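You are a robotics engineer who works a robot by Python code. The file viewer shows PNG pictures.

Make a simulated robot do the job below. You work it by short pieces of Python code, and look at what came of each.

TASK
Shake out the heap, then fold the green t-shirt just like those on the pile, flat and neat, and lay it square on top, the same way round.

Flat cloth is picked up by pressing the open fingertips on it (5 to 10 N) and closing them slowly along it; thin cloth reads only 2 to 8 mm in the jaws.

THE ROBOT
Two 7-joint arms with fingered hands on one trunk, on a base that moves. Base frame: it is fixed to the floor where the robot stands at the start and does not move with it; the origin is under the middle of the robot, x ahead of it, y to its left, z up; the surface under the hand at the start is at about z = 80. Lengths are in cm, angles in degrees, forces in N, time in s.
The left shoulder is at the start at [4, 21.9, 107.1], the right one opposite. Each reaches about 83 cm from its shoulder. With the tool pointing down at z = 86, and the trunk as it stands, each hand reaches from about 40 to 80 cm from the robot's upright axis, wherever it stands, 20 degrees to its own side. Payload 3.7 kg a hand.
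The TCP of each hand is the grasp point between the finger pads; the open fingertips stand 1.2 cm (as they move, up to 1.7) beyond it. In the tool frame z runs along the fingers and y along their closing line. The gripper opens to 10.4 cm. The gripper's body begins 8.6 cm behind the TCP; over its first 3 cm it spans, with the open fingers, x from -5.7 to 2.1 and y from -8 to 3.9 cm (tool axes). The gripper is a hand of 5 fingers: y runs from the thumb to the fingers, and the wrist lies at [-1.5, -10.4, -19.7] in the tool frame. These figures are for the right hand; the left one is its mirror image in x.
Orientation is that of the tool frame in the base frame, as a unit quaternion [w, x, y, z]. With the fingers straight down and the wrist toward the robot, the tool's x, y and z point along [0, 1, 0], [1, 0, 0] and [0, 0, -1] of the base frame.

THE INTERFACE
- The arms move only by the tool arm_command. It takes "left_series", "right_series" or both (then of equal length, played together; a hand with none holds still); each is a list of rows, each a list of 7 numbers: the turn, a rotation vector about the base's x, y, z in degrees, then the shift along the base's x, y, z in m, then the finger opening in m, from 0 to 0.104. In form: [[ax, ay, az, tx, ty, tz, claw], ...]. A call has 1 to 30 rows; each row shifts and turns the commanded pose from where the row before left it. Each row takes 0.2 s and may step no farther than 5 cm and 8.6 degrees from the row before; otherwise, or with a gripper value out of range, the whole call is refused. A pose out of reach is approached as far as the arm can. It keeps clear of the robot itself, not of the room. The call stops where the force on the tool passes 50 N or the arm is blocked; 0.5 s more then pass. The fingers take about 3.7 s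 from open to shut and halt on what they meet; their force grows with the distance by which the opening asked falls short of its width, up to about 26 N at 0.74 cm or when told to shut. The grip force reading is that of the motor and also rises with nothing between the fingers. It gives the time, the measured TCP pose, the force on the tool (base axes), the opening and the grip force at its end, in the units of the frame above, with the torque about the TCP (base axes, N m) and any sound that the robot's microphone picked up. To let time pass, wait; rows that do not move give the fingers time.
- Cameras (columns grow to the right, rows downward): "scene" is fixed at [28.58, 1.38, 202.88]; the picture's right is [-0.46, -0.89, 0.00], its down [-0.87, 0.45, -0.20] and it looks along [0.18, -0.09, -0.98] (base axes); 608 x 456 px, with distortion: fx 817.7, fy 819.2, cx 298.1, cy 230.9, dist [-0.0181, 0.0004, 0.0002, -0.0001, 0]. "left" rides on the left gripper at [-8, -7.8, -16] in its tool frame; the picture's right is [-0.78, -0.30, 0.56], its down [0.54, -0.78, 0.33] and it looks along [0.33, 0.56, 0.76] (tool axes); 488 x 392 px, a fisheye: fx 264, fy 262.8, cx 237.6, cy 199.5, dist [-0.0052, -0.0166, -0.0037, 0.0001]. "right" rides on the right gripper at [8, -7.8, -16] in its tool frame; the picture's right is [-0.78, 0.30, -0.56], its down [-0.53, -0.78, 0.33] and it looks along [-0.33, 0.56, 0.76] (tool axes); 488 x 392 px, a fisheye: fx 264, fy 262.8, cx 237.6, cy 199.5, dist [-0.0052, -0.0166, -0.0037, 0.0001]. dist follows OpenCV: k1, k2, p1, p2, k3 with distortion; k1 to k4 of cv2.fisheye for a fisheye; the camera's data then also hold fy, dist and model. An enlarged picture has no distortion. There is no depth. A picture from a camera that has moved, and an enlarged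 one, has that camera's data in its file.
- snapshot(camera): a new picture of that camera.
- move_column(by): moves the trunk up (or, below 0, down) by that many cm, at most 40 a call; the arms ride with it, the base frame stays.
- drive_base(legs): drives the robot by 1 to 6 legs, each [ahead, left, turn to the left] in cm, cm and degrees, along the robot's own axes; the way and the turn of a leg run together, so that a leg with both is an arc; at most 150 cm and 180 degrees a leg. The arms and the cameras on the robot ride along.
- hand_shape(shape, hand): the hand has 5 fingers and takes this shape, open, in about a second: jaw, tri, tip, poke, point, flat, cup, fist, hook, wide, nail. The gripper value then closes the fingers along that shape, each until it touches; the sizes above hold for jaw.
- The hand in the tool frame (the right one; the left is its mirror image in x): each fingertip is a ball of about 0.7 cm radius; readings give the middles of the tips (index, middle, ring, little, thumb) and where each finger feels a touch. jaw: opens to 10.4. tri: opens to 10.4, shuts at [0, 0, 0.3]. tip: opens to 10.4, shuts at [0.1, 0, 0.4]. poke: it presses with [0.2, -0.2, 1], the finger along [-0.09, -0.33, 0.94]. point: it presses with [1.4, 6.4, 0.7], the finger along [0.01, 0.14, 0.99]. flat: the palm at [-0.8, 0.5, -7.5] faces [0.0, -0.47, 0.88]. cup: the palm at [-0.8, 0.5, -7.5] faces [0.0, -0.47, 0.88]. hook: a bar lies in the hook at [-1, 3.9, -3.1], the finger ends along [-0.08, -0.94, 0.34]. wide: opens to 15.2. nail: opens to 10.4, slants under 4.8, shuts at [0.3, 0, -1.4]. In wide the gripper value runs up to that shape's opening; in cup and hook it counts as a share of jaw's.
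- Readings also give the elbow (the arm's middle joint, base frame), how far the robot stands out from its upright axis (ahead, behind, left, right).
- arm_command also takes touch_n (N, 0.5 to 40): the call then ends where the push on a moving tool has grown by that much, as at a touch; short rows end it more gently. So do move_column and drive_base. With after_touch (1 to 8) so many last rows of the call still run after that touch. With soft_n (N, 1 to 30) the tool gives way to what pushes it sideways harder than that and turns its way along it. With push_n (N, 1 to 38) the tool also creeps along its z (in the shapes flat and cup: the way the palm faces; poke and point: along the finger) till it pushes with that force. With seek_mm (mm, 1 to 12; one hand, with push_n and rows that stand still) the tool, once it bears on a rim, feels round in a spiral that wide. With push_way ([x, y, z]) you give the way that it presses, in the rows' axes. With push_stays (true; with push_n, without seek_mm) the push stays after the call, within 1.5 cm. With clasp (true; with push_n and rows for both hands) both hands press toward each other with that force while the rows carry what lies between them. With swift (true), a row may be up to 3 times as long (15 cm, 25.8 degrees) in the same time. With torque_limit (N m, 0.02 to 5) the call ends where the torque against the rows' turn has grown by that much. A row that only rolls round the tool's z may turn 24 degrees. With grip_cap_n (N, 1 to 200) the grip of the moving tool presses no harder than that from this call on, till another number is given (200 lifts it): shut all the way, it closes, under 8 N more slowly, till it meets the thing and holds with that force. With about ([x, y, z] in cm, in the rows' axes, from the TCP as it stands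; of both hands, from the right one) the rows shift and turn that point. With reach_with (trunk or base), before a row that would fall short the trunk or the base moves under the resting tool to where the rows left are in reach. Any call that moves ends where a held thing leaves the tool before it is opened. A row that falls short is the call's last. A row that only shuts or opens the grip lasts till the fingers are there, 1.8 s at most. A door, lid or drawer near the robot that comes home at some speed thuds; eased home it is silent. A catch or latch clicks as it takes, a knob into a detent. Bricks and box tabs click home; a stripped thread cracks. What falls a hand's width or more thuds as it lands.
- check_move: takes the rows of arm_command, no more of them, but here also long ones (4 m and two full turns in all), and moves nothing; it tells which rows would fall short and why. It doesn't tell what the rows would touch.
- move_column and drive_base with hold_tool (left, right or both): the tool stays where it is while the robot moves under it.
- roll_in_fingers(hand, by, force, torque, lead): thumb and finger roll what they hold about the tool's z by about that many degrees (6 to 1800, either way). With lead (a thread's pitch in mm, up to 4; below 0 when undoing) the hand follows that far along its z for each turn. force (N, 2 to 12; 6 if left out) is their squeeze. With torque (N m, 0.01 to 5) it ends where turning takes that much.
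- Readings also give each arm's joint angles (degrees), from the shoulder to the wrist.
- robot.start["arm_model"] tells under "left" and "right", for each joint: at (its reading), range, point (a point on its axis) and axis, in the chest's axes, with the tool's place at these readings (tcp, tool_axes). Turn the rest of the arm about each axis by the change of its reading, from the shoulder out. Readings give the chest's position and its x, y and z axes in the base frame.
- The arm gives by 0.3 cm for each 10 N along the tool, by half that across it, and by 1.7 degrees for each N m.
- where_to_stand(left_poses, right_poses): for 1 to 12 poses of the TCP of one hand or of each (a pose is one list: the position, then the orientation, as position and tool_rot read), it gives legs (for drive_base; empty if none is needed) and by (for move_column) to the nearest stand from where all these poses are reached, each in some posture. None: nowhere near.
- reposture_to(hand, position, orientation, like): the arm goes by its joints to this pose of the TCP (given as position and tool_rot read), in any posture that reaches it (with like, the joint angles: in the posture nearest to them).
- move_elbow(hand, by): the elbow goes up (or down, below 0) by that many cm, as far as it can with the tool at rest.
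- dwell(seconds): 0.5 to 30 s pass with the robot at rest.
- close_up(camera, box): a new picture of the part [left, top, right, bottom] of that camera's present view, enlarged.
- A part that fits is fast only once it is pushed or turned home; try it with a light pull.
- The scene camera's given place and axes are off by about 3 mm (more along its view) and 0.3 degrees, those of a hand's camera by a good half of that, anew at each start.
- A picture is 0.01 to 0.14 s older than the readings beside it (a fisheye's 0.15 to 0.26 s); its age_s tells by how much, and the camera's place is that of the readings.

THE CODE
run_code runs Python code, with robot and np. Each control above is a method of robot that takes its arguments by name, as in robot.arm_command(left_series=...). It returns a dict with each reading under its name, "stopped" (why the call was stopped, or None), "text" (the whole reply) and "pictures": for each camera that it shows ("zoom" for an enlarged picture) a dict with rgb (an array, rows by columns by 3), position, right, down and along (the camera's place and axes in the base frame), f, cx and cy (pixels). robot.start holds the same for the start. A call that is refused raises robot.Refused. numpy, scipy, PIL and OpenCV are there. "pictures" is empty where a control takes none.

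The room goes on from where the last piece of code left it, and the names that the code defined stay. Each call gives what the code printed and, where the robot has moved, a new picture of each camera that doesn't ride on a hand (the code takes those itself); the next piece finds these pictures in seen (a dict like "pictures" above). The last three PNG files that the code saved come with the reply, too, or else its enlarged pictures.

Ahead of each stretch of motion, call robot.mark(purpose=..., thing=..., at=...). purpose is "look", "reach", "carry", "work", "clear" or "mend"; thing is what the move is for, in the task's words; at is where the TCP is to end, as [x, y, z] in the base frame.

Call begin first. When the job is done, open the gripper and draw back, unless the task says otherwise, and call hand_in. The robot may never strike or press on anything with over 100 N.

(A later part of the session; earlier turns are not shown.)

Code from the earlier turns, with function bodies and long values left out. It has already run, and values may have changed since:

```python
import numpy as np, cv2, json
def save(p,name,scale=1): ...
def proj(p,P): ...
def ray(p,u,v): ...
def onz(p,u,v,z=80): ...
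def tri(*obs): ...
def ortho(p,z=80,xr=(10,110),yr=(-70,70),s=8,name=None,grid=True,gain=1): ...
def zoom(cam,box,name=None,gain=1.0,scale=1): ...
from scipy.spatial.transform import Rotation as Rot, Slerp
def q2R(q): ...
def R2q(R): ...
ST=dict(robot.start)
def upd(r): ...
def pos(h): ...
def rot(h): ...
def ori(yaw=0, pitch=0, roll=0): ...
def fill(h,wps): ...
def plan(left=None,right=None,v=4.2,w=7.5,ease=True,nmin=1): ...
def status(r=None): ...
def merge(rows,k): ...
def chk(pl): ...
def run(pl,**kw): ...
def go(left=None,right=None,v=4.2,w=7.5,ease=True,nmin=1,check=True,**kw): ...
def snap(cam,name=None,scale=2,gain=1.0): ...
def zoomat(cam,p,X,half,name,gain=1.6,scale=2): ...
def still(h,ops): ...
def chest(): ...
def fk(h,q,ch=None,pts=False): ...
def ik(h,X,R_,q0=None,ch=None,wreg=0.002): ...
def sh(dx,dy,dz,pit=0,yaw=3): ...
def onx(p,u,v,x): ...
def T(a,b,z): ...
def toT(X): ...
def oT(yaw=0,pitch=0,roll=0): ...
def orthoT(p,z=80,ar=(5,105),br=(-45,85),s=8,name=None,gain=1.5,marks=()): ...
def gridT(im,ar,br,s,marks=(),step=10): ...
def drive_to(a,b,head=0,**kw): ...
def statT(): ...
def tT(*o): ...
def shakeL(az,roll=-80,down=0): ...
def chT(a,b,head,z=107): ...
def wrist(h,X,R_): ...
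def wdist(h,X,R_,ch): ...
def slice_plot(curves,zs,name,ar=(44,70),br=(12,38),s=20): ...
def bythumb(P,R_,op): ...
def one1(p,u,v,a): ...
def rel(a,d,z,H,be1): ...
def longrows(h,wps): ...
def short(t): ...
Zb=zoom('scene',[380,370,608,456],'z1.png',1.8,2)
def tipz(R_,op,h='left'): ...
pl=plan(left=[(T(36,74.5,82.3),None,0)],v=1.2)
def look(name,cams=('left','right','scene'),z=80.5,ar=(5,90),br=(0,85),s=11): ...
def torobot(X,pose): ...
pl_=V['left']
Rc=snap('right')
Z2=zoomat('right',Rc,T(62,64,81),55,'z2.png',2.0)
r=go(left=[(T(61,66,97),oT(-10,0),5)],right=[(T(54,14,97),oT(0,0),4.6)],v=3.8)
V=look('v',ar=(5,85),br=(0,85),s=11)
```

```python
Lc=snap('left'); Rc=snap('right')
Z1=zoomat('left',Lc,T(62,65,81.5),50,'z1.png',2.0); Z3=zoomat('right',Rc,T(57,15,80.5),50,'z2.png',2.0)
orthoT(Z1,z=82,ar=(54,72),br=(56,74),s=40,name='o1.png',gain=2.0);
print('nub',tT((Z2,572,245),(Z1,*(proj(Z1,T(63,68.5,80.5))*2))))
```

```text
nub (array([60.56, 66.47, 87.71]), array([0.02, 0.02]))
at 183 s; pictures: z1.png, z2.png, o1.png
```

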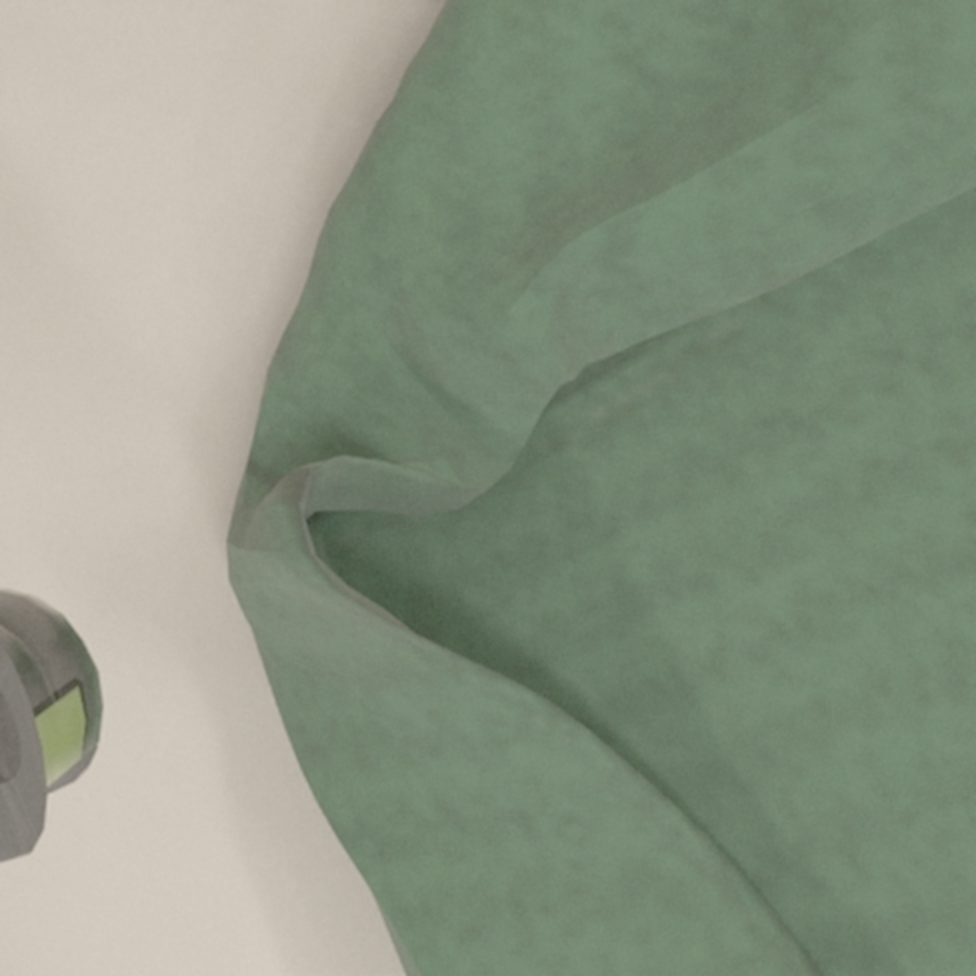

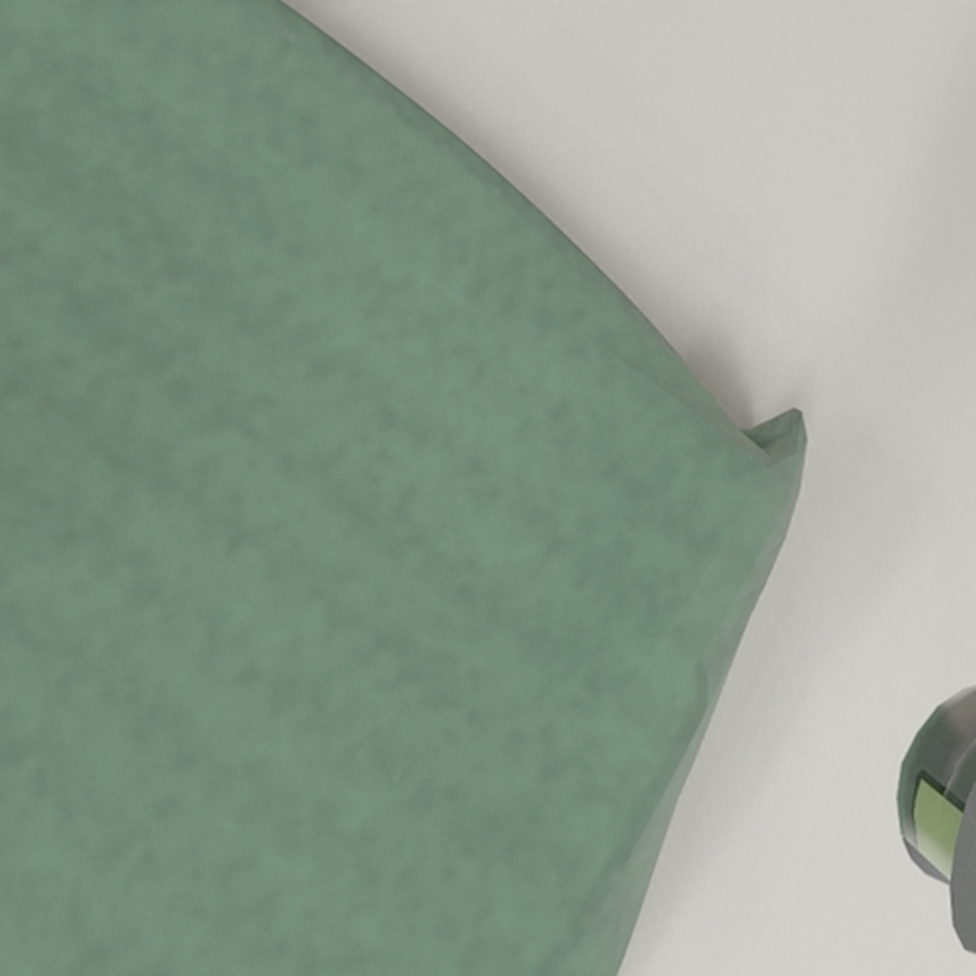

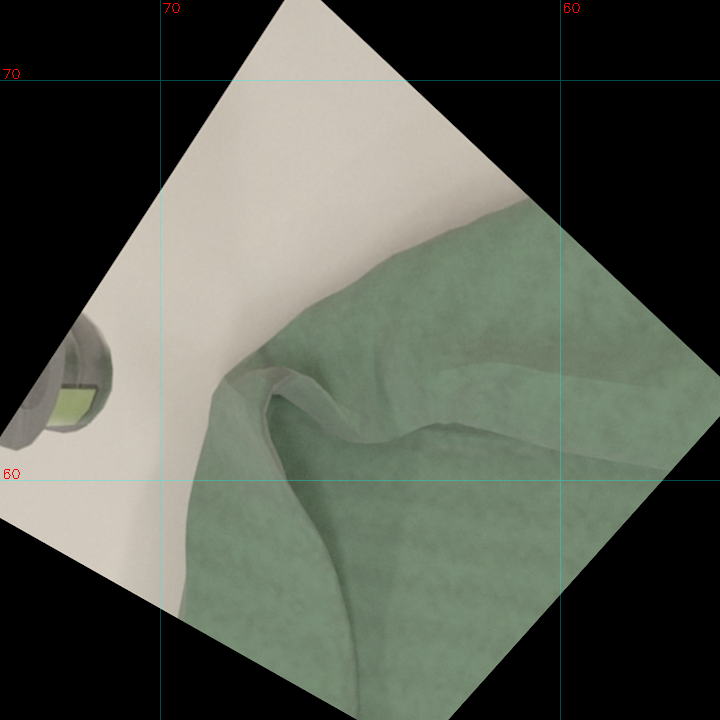

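```python
go(left=[(T(61.8,66.9,87),oT(-15),4.8),(T(61.8,66.9,82.0),oT(-15),4.8)],right=[(T(55.6,15,87),oT(5),4.6),(T(55.6,15,81.7),oT(5),4.6)],v=3)
statT()
def close2(ol,orr,n=5,push=5):
    pl={}
    if ol: pl['left']=[[0,0,0,0,0,0,o/100] for o in [ol,ol]+list(np.linspace(ol,0,n+1)[1:])+[0]]
    if orr: pl['right']=[[0,0,0,0,0,0,o/100] for o in [orr,orr]+list(np.linspace(orr,0,n+1)[1:])+[0]]
    r=run(pl,push_n=push); statT(); print(ST['left_fingertips'],ST['right_fingertips']); return r
r=close2(4.8,4.6)
Lc=snap('left'); Rc=snap('right'); zoomat('left',Lc,pos('left'),70,'z1.png',2.0); zoomat('right',Rc,pos('right'),70,'z2.png',2.0);
```

```text
rows=8 wall=16.5
t 185.1 stopped None base [-3.89 36.75] -0.9 chest z 107.49
  left [61.74 66.89 81.94] F [-0.1 -0.   0.7] op 4.76 g 0.0 q [72.9, 45.1, -70.2, 67.1, 71.9, -54.8, 6.7]
  right [55.63 15.09 81.73] F [-0.2 -0.2  0.1] op 4.62 g 0.0 q [97.5, 43.1, -112.2, 90.8, -116.5, 47.1, -123.9]
rows=8 wall=160.9
t 189.8 stopped None base [-3.89 36.75] -0.9 chest z 107.48
  left [61.76 66.86 81.48] F [-0.8 -1.1  5.4] op 0.77 g 25.6 q [72.3, 44.8, -70.1, 66.4, 71.8, -54.1, 6.4]
  right [55.69 14.99 81.04] F [ 0.2 -0.5  5.6] op 0.59 g 26.3 q [96.5, 42.9, -112.2, 90.2, -117.5, 46.3, -123.4]
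[[-0.4, 1.28, 0.32], [1.12, 1.04, 0.26], [2.78, 0.57, 0.0], [4.25, 0.82, -1.3], [-0.11, -0.46, 0.05]] [[0.81, 0.78, 0.25], [-1.1, 0.84, 0.24], [-2.68, 0.5, 0.05], [-4.29, 0.7, -1.14], [0.1, -0.22, 0.0]]
at 190 s; pictures: scene, z1.png, z2.png
```

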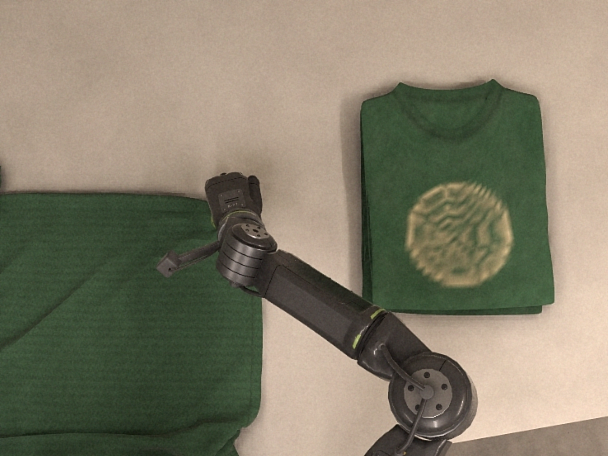

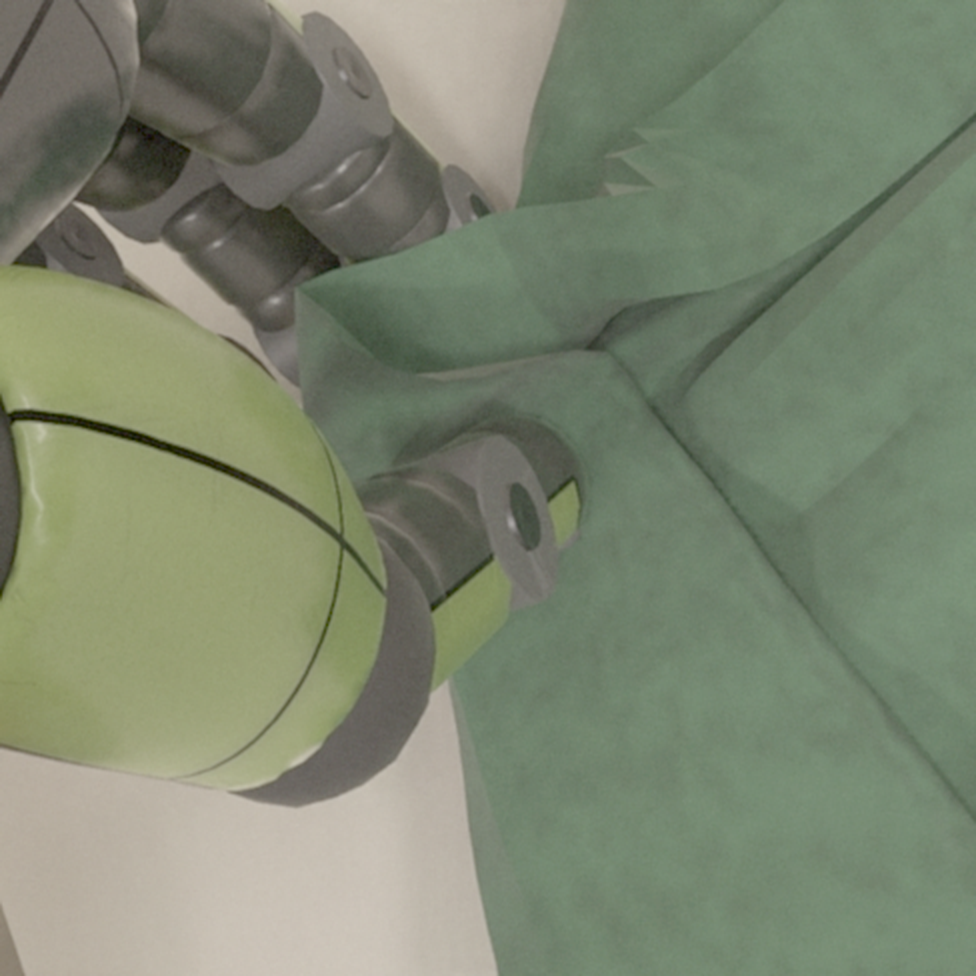

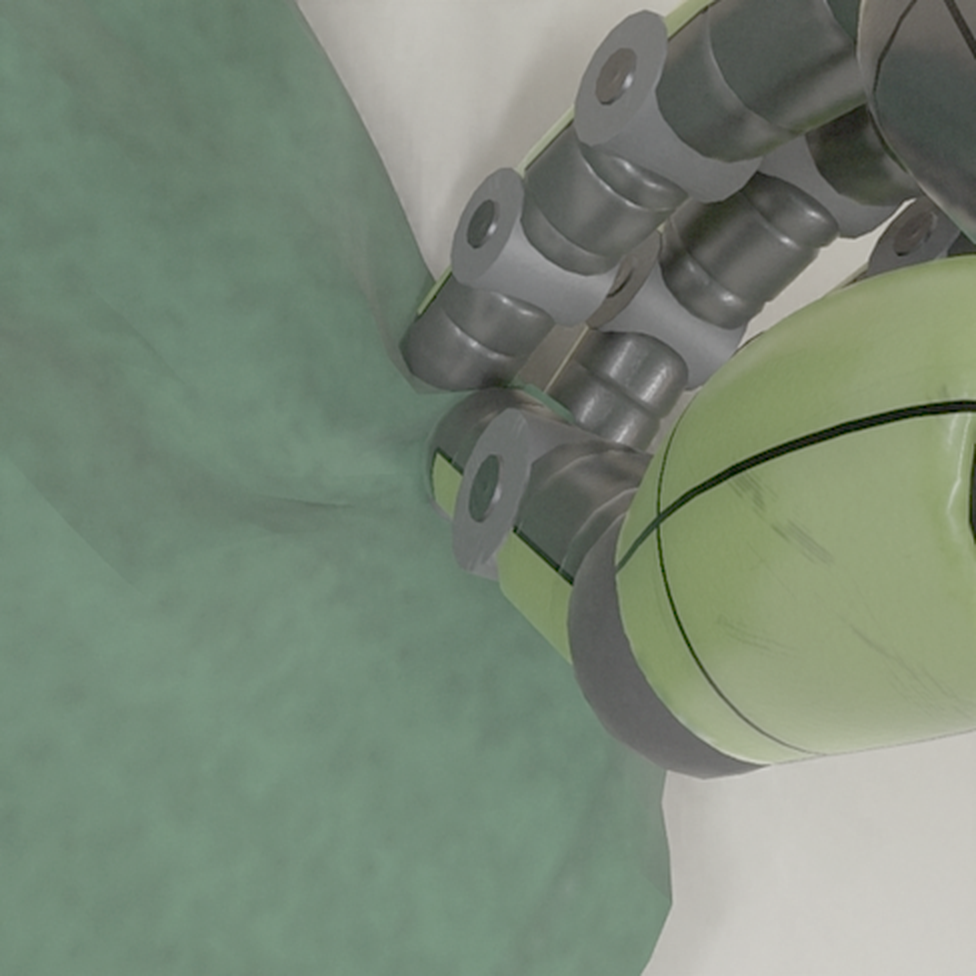

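```python
zoomat('right',Rc,pos('right'),30,'z1.png',2.2); S=snap('scene'); zoomat('scene',S,pos('right'),45,'z2.png',2.0); zoom('left',[400,170,488,300],'z3.png',2.0,2);
```

```text
at 190 s; pictures: z1.png, z2.png, z3.png
```

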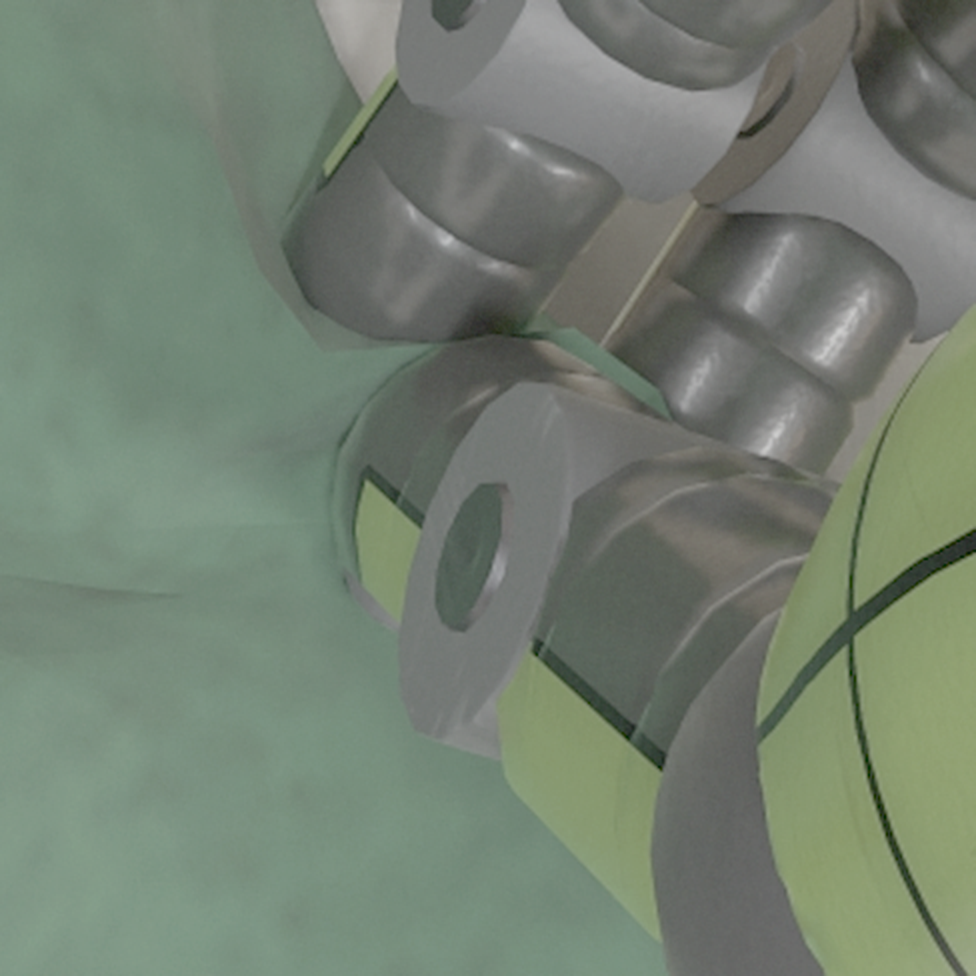

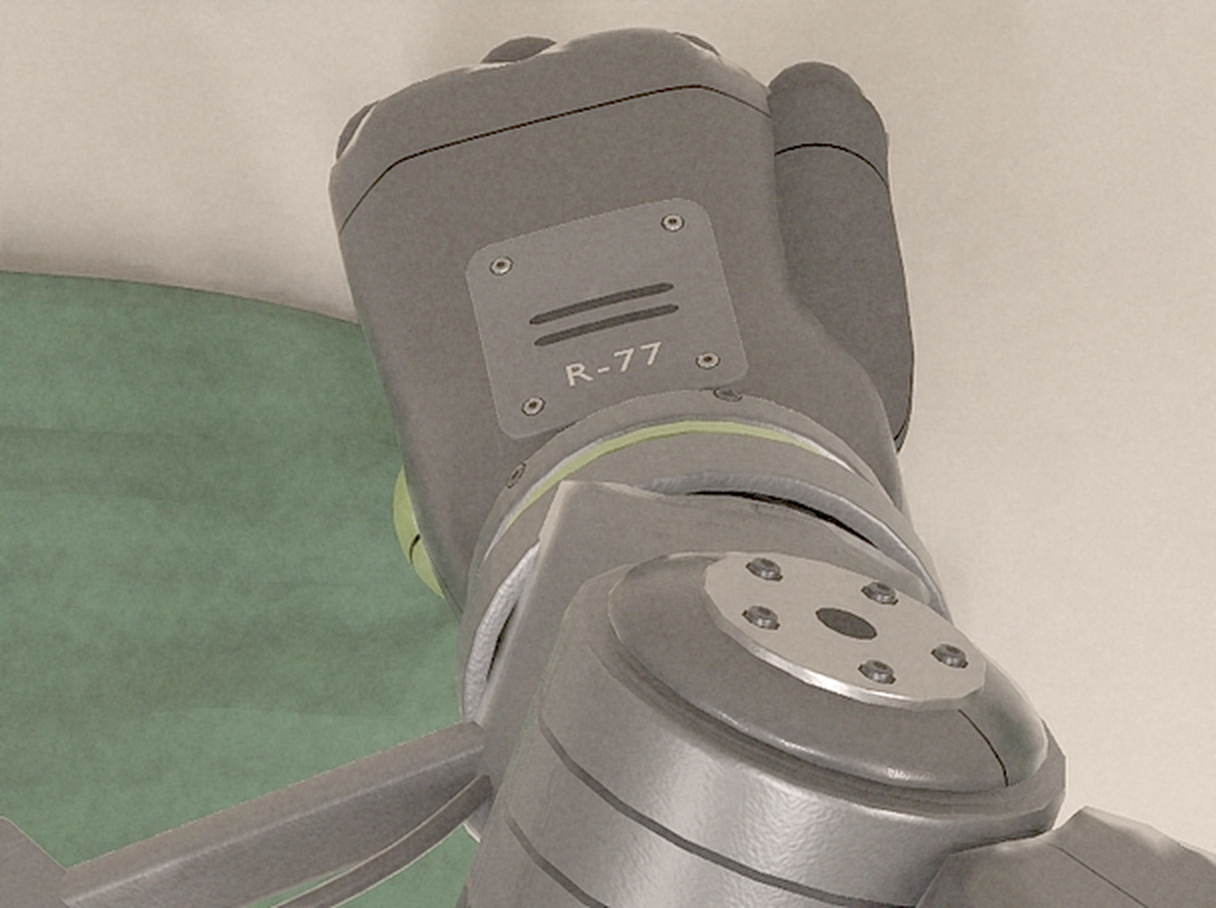

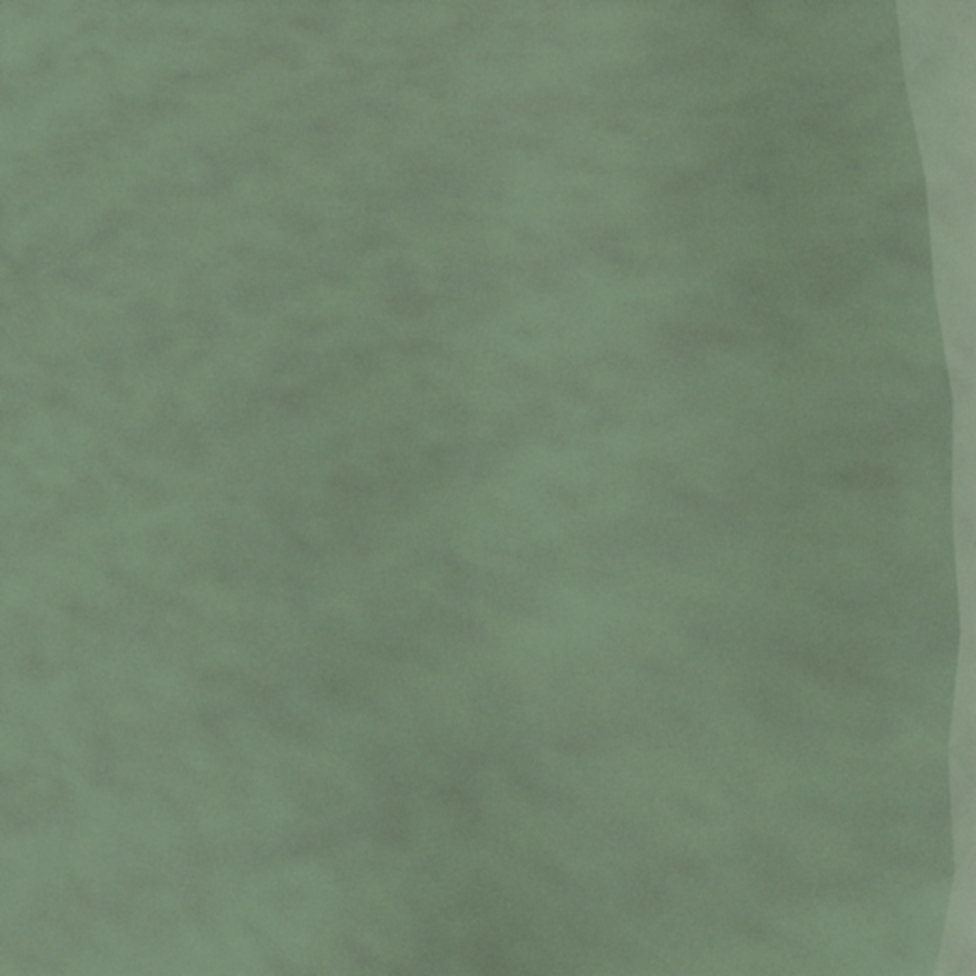

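```python
robot.mark(purpose="mend",thing="green t-shirt (far hem corner, deeper pinch)",at=T(53,15,81.2).round(1).tolist())
pl=plan(right=[(T(55.5,15,82.6),None,3),(T(53,15.2,84),None,7.5)],v=0.8,ease=False)
pl['right']=[[0,0,0,0,0,0.002,0.012]]+pl['right']+[[0,0,0,0,0,0,0.075]]
r=run(pl); statT()
Rc=snap('right'); Z1=zoomat('right',Rc,T(54,16,80.5),90,'z1.png',2.0); orthoT(Z1,z=80.6,ar=(44,66),br=(6,28),s=35,name='o1.png',gain=2.0);
```

```text
rows=8 wall=60.2
t 191.9 stopped None base [-3.88 36.75] -0.9 chest z 107.48
  left [61.82 66.82 81.5 ] F [-0.8 -1.3  5.4] op 0.55 g 26.3 q [72.3, 44.8, -70.0, 66.5, 71.8, -54.1, 6.4]
  right [52.87 15.28 83.91] F [-0.3  0.  -0.1] op 7.58 g 0.0 q [100.3, 46.9, -111.3, 98.6, -117.0, 51.1, -121.5]
at 192 s; pictures: scene, z1.png, o1.png
```

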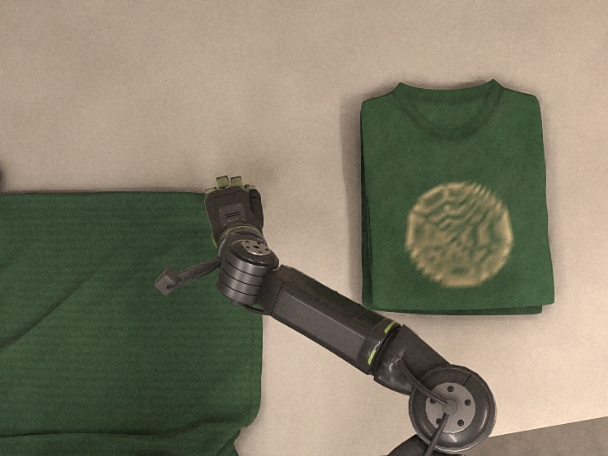

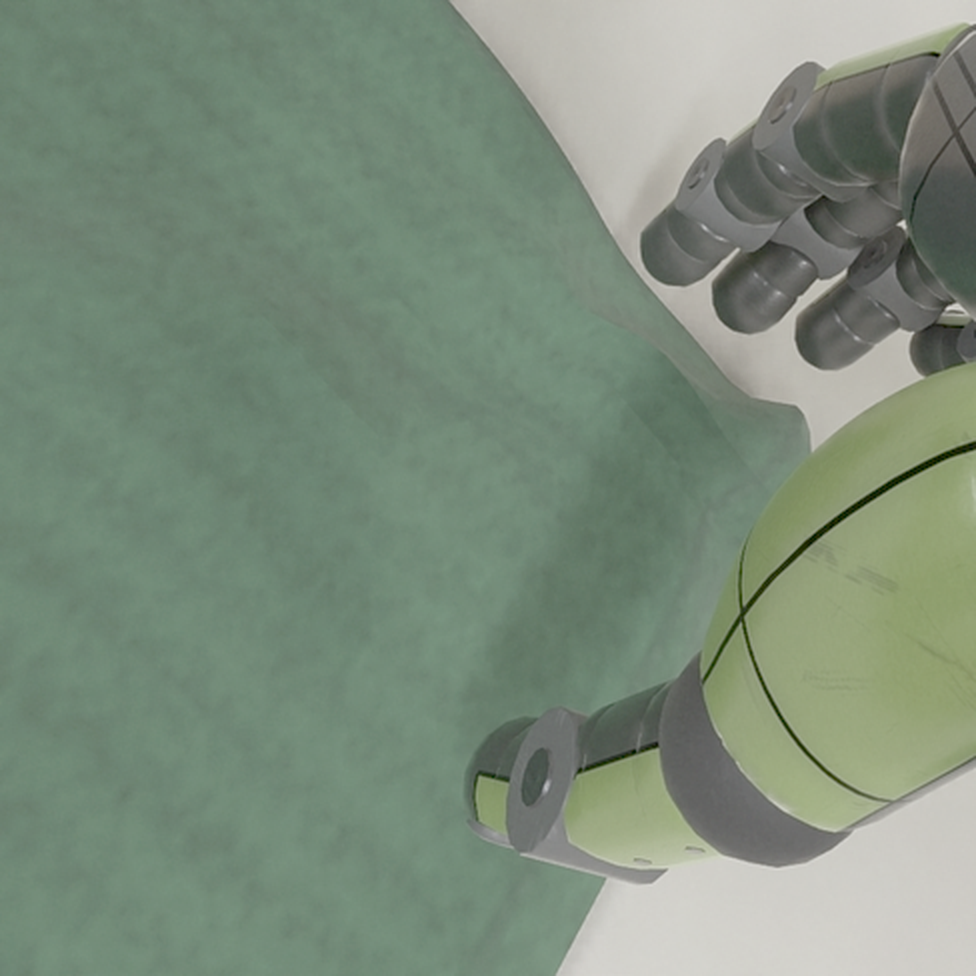

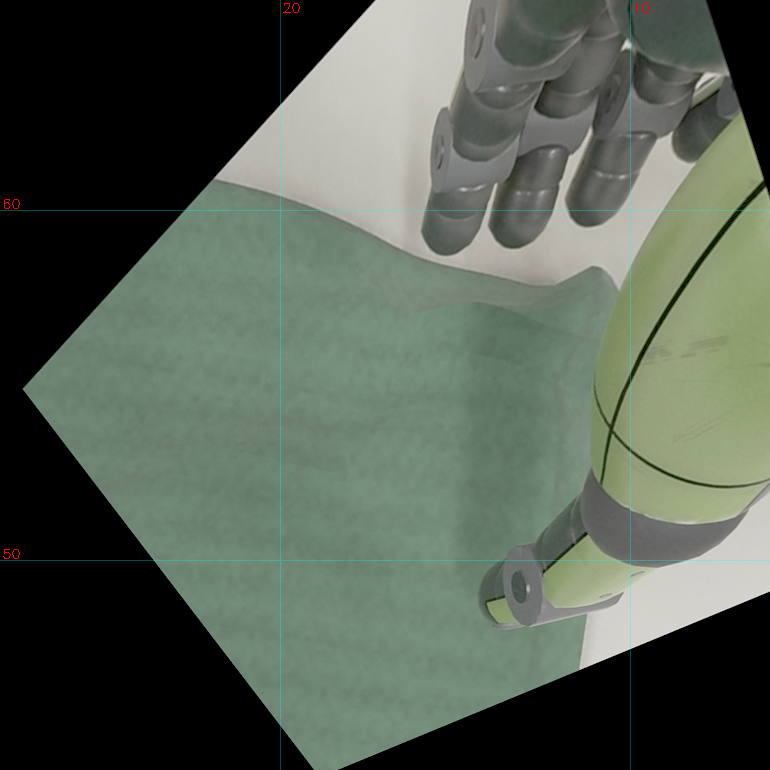

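```python
def gather_rows(h,op,pin,n=14,frac=0.9):
    fw=rot(h).apply([0,1,0]); fw[2]=0; fw/=np.linalg.norm(fw); sg=1 if pin=='fingers' else -1
    ops=np.linspace(op,0,n+1)[1:]
    return [[0,0,0,*map(float,sg*fw*op/n/2/100*frac),float(max(o,0)/100)] for o in ops]+[[0,0,0,0,0,0,0.0]]*2
Rg=oT(3,-2)
go(right=[(T(56,14.8,83.6),Rg,5.8),(T(56.3,14.8,82.0),Rg,5.6)],v=1.2)
r=run({'right':[[0,0,0,0,0,-0.003,0.056]]*5},touch_n=3); statT()
r=run({'right':gather_rows('right',5.6,'thumb')}); statT(); print(ST['right_fingertips'])
Rc=snap('right'); zoomat('right',Rc,pos('right'),60,'z1.png',2.1);
```

```text
rows=7 wall=51.6
rows=5 wall=35.2
t 195.6 stopped stopped in row 5 (right hand): the force on the tool changed by as much as was asked; the commanded pose now lies on the row's line, as far along as the tool got base [-3.88 36.75] -0.9 chest z 107.47
  left [61.79 66.83 81.53] F [-0.3 -1.   2.6] op 0.55 g 26.2 q [72.3, 44.9, -70.0, 66.8, 71.8, -54.2, 6.5]
  right [56.35 14.75 81.16] F [-0.  -0.3  0.6] op 5.62 g 0.0 q [96.2, 41.0, -111.0, 86.8, -113.9, 49.3, -125.2]
rows=16 wall=93.8
t 199.2 stopped None base [-3.88 36.75] -0.9 chest z 107.48
  left [61.79 66.83 81.54] F [-0.3 -0.9  2.3] op 0.55 g 26.3 q [72.3, 44.9, -70.0, 66.8, 71.8, -54.2, 6.5]
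  right [53.9  14.55 81.17] F [-0.4 -0.   0.9] op 0.7 g 26.4 q [97.0, 44.5, -111.4, 93.6, -117.0, 50.9, -121.4]
[[0.67, 1.29, 0.41], [-1.15, 1.05, 0.31], [-2.67, 0.71, -0.03], [-4.28, 0.91, -1.19], [0.16, 0.0, -0.12]]
at 199 s; pictures: scene, z1.png
```

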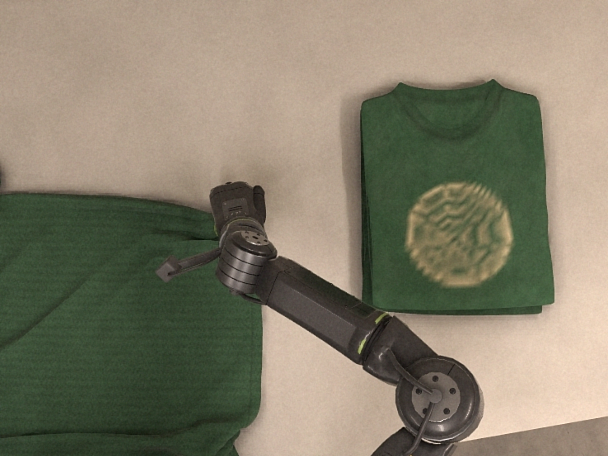

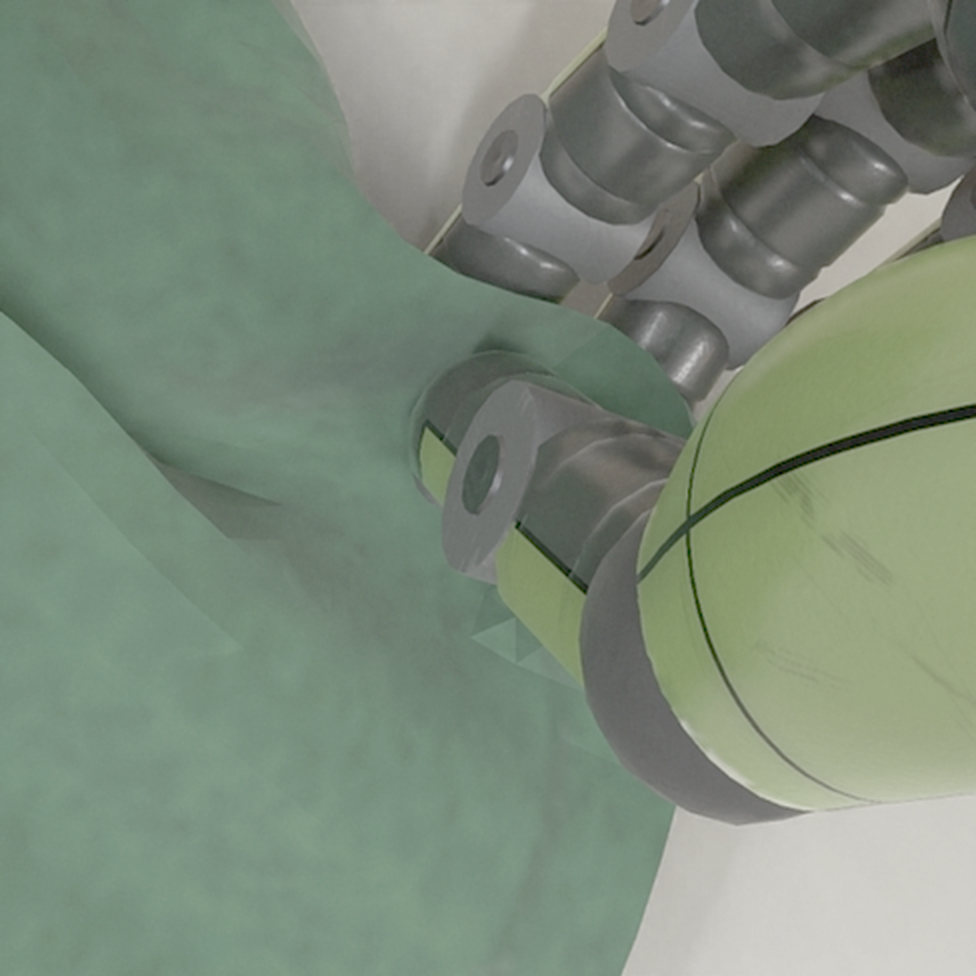

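```python
def pair(a,z,yaw,pit,c=35.0,span=53.0,dz=0,da=0):
    return (T(a,c+span/2,z),oT(-yaw,pit),0),(T(a+da,c-span/2,z+dz),oT(yaw,pit),0)
for yaw,pit in((10,30),(25,35),(40,40),(25,55)):
    seq=[pair(52,100,10,10,39),pair(36,128,yaw,pit,36),pair(27,142,yaw,pit),pair(22,133,yaw,pit),pair(45,108,10,25),pair(69,82.3,5,12)]
    print(yaw,pit,short(robot.check_move(left_series=longrows('left',[s[0] for s in seq]),right_series=longrows('right',[s[1] for s in seq]))['text']))
```

```text
10 30 every row is in reach
25 35 every row is in reach
40 40 every row is in reach
25 55 every row is in reach
at 199 s; pictures: scene
```

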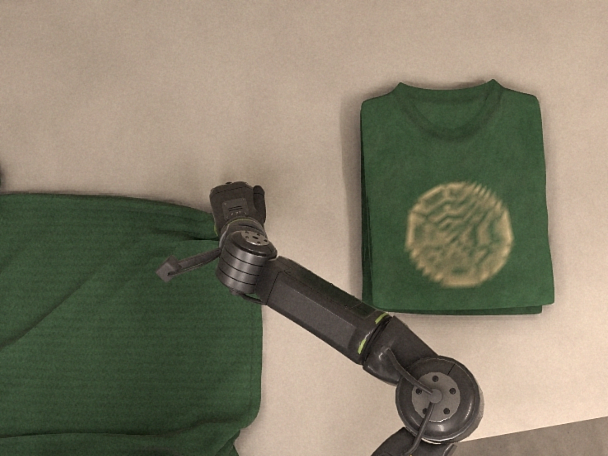

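```python
robot.mark(purpose="work",thing="green t-shirt (shake out by its side)",at=T(28,61.5,142).round(1).tolist())
wl=[(T(60.5,66.5,86),oT(-14,3),0),(T(52,65.3,101),oT(-12,10),0),(T(36,62.6,128),oT(-10,25),0),(T(28,61.6,142),oT(-10,30),0)]
wr=[(T(53.2,14.2,85.7),oT(4,2),0),(T(47.5,12.5,101),oT(6,10),0),(T(35,9.5,128),oT(10,25),0),(T(28,8.4,142),oT(10,30),0)]
r=go(left=wl,right=wr,v=3.6); statT()
Z1=zoom('right',[0,200,400,392],'z1.png',2.0,2); Z2=zoom('left',[88,200,488,392],'z2.png',2.0,2)
```

```text
rows=22 wall=148.1
t 205.0 stopped None base [-3.89 36.75] -0.9 chest z 107.43
  left [ 28.07  61.65 141.94] F [ 0.  -0.4 -0.6] op 0.53 g 25.5 q [150.6, 46.8, -61.7, 84.5, 90.3, -108.0, 34.3]
  right [ 28.08   8.44 142.06] F [-0.6  0.2 -0.6] op 0.31 g 26.0 q [160.5, 51.6, -78.8, 81.7, -80.9, 99.1, -151.9]
at 206 s; pictures: scene, z1.png, z2.png
```

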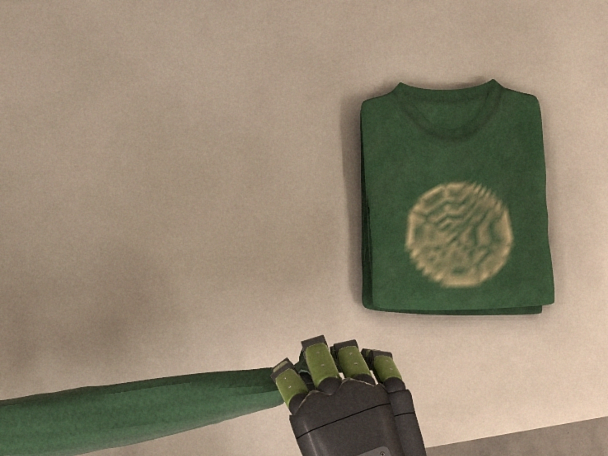

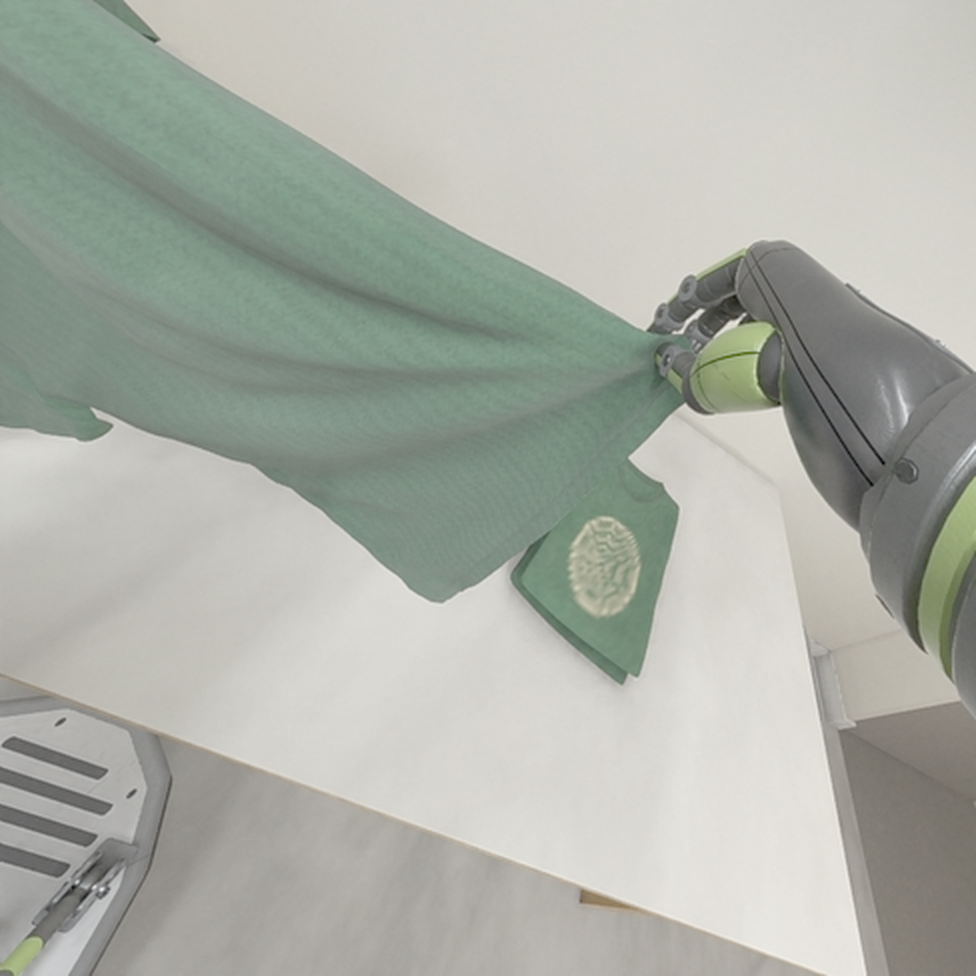

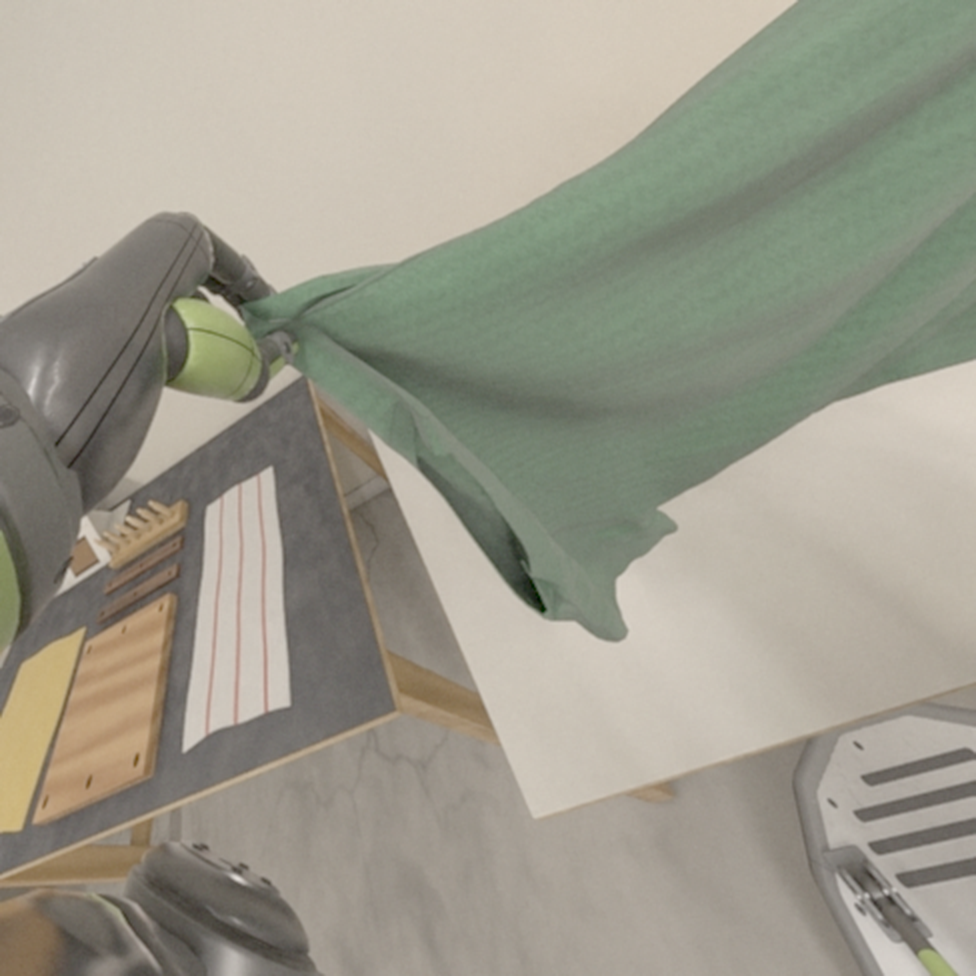

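```python
pl=plan(left=[(T(28,62.6,142),oT(-45,28),0)],right=[(T(28,7.0,141),oT(10,30),0)],v=1.0,w=7)
t=chk(pl); print(short(t))
r=run(pl); statT()
Z1=zoom('right',[0,200,400,392],'z1.png',2.0,2); Z2=zoom('left',[88,200,488,392],'z2.png',2.0,2)
```

```text
every row is in reach
rows=8 wall=89.4
t 209.3 stopped None base [-3.89 36.75] -0.9 chest z 107.39
  left [ 28.05  62.55 142.07] F [-0.8 -1.5 -0.5] op 0.49 g 26.3 q [140.7, 47.5, -50.4, 67.8, 110.1, -105.2, 6.9]
  right [ 28.01   7.02 140.95] F [-0.3  1.6 -0.4] op 0.31 g 26.4 q [157.5, 54.0, -74.9, 83.7, -82.5, 100.8, -152.9]
at 210 s; pictures: scene, z1.png, z2.png
```

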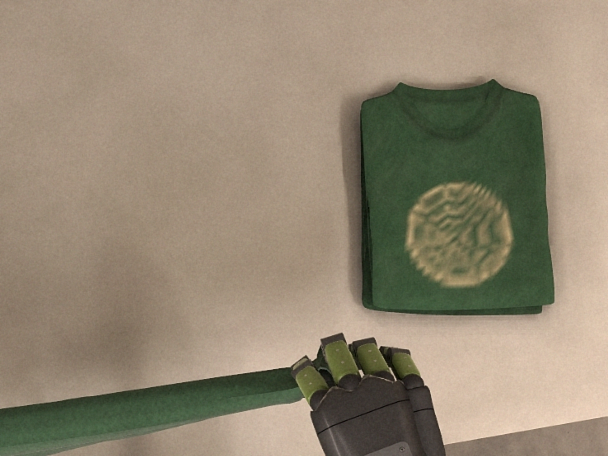

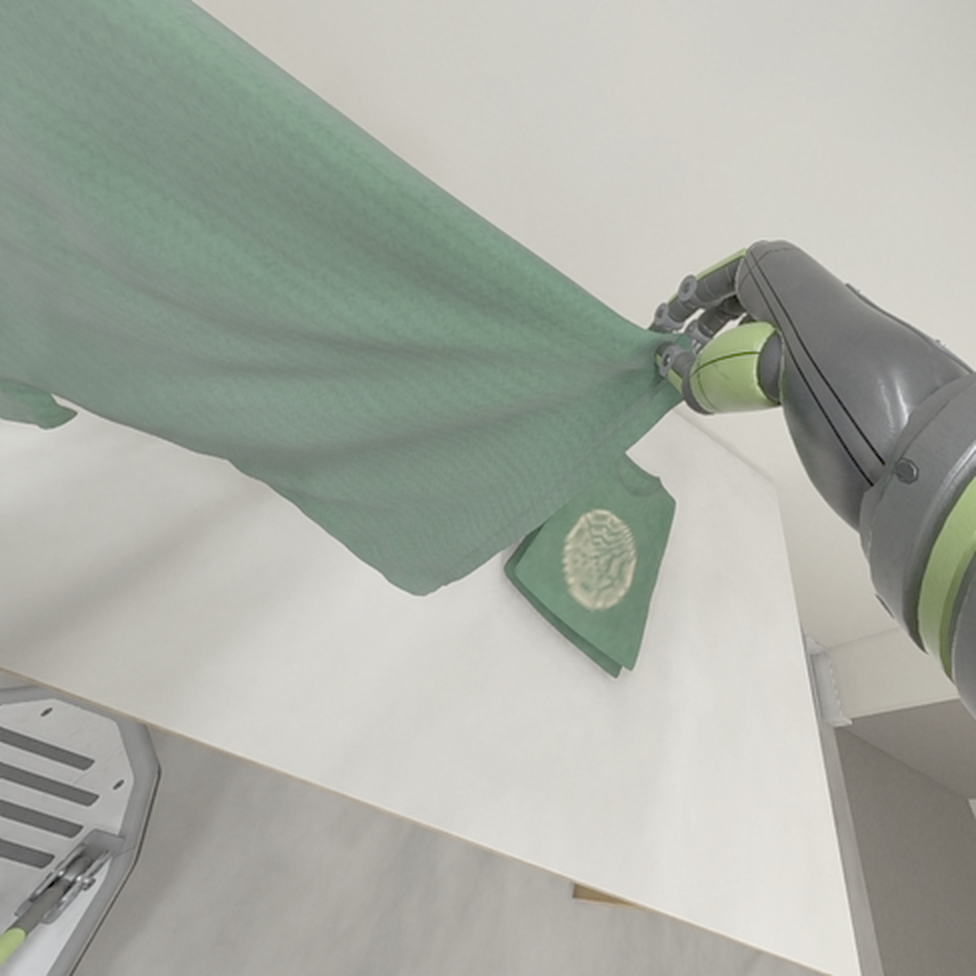

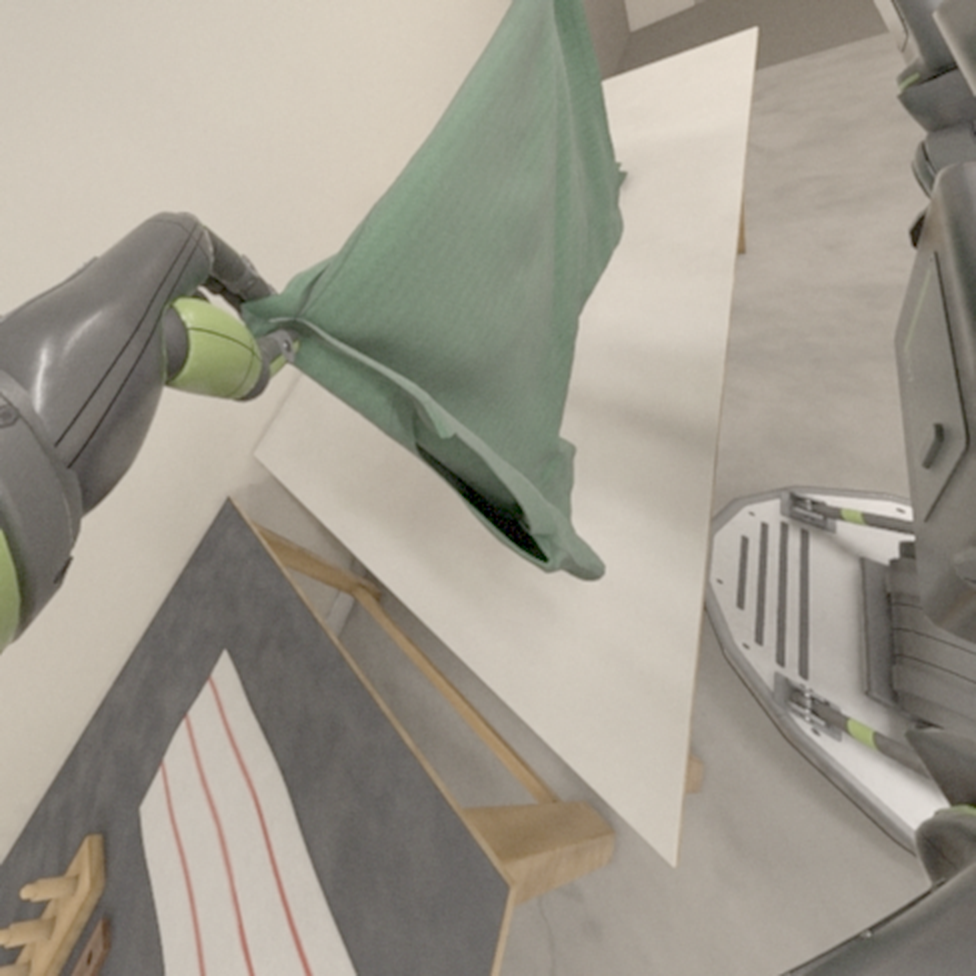

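```python
robot.mark(purpose="work",thing="green t-shirt (lay it flat, print down)",at=T(54,62,99).round(1).tolist())
r=drive_to(-11,36,0); statT()
def pr(a,z,yl,yr,pit,c=34.6,span=55.6,dzr=0,dar=0): return (T(a,c+span/2,z),oT(yl,pit),0),(T(a+dar,c-span/2,z+dzr),oT(yr,pit),0)
seq=[pr(14.5,134,-40,10,28,dzr=-0.5),pr(15,124,-38,10,25),pr(36,110,-35,8,15),pr(54,99,-30,5,5)]
pl=plan(left=[s[0] for s in seq],right=[s[1] for s in seq],v=3.0); t=chk(pl); print(short(t))
if 'every row' in t:
    r=run(pl); statT()
    V=look('v',('scene',),ar=(5,85),br=(0,85),s=11)
    Z1=zoom('right',[0,120,400,392],'z1.png',2.0,2); Z2=zoom('left',[88,120,488,392],'z2.png',2.0,2)
```

```text
wall 53
t 212.0 stopped None base [-11.08  36.12] 0.1 chest z 107.39
  left [ 20.27  62.36 142.12] F [-0.9 -0.9 -0.4] op 0.49 g 25.8 q [140.7, 47.6, -50.4, 67.9, 110.1, -105.2, 6.9]
  right [ 21.07   6.73 140.97] F [-0.6  1.  -0.6] op 0.31 g 26.0 q [157.5, 54.1, -74.9, 83.7, -82.4, 100.8, -152.7]
every row is in reach
rows=25 wall=214.3
t 218.5 stopped None base [-11.05  36.12] 0.1 chest z 107.31
  left [54.1  62.39 98.93] F [-0.5 -1.3  0.2] op 0.47 g 26.3 q [93.2, 43.0, -74.1, 65.1, 90.4, -65.8, -8.5]
  right [54.09  6.76 99.05] F [-0.4  1.  -0.5] op 0.31 g 25.6 q [106.2, 46.5, -96.6, 74.2, -98.3, 59.6, -153.4]
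at 220 s; pictures: scene, v_scene.png, z1.png, z2.png
```

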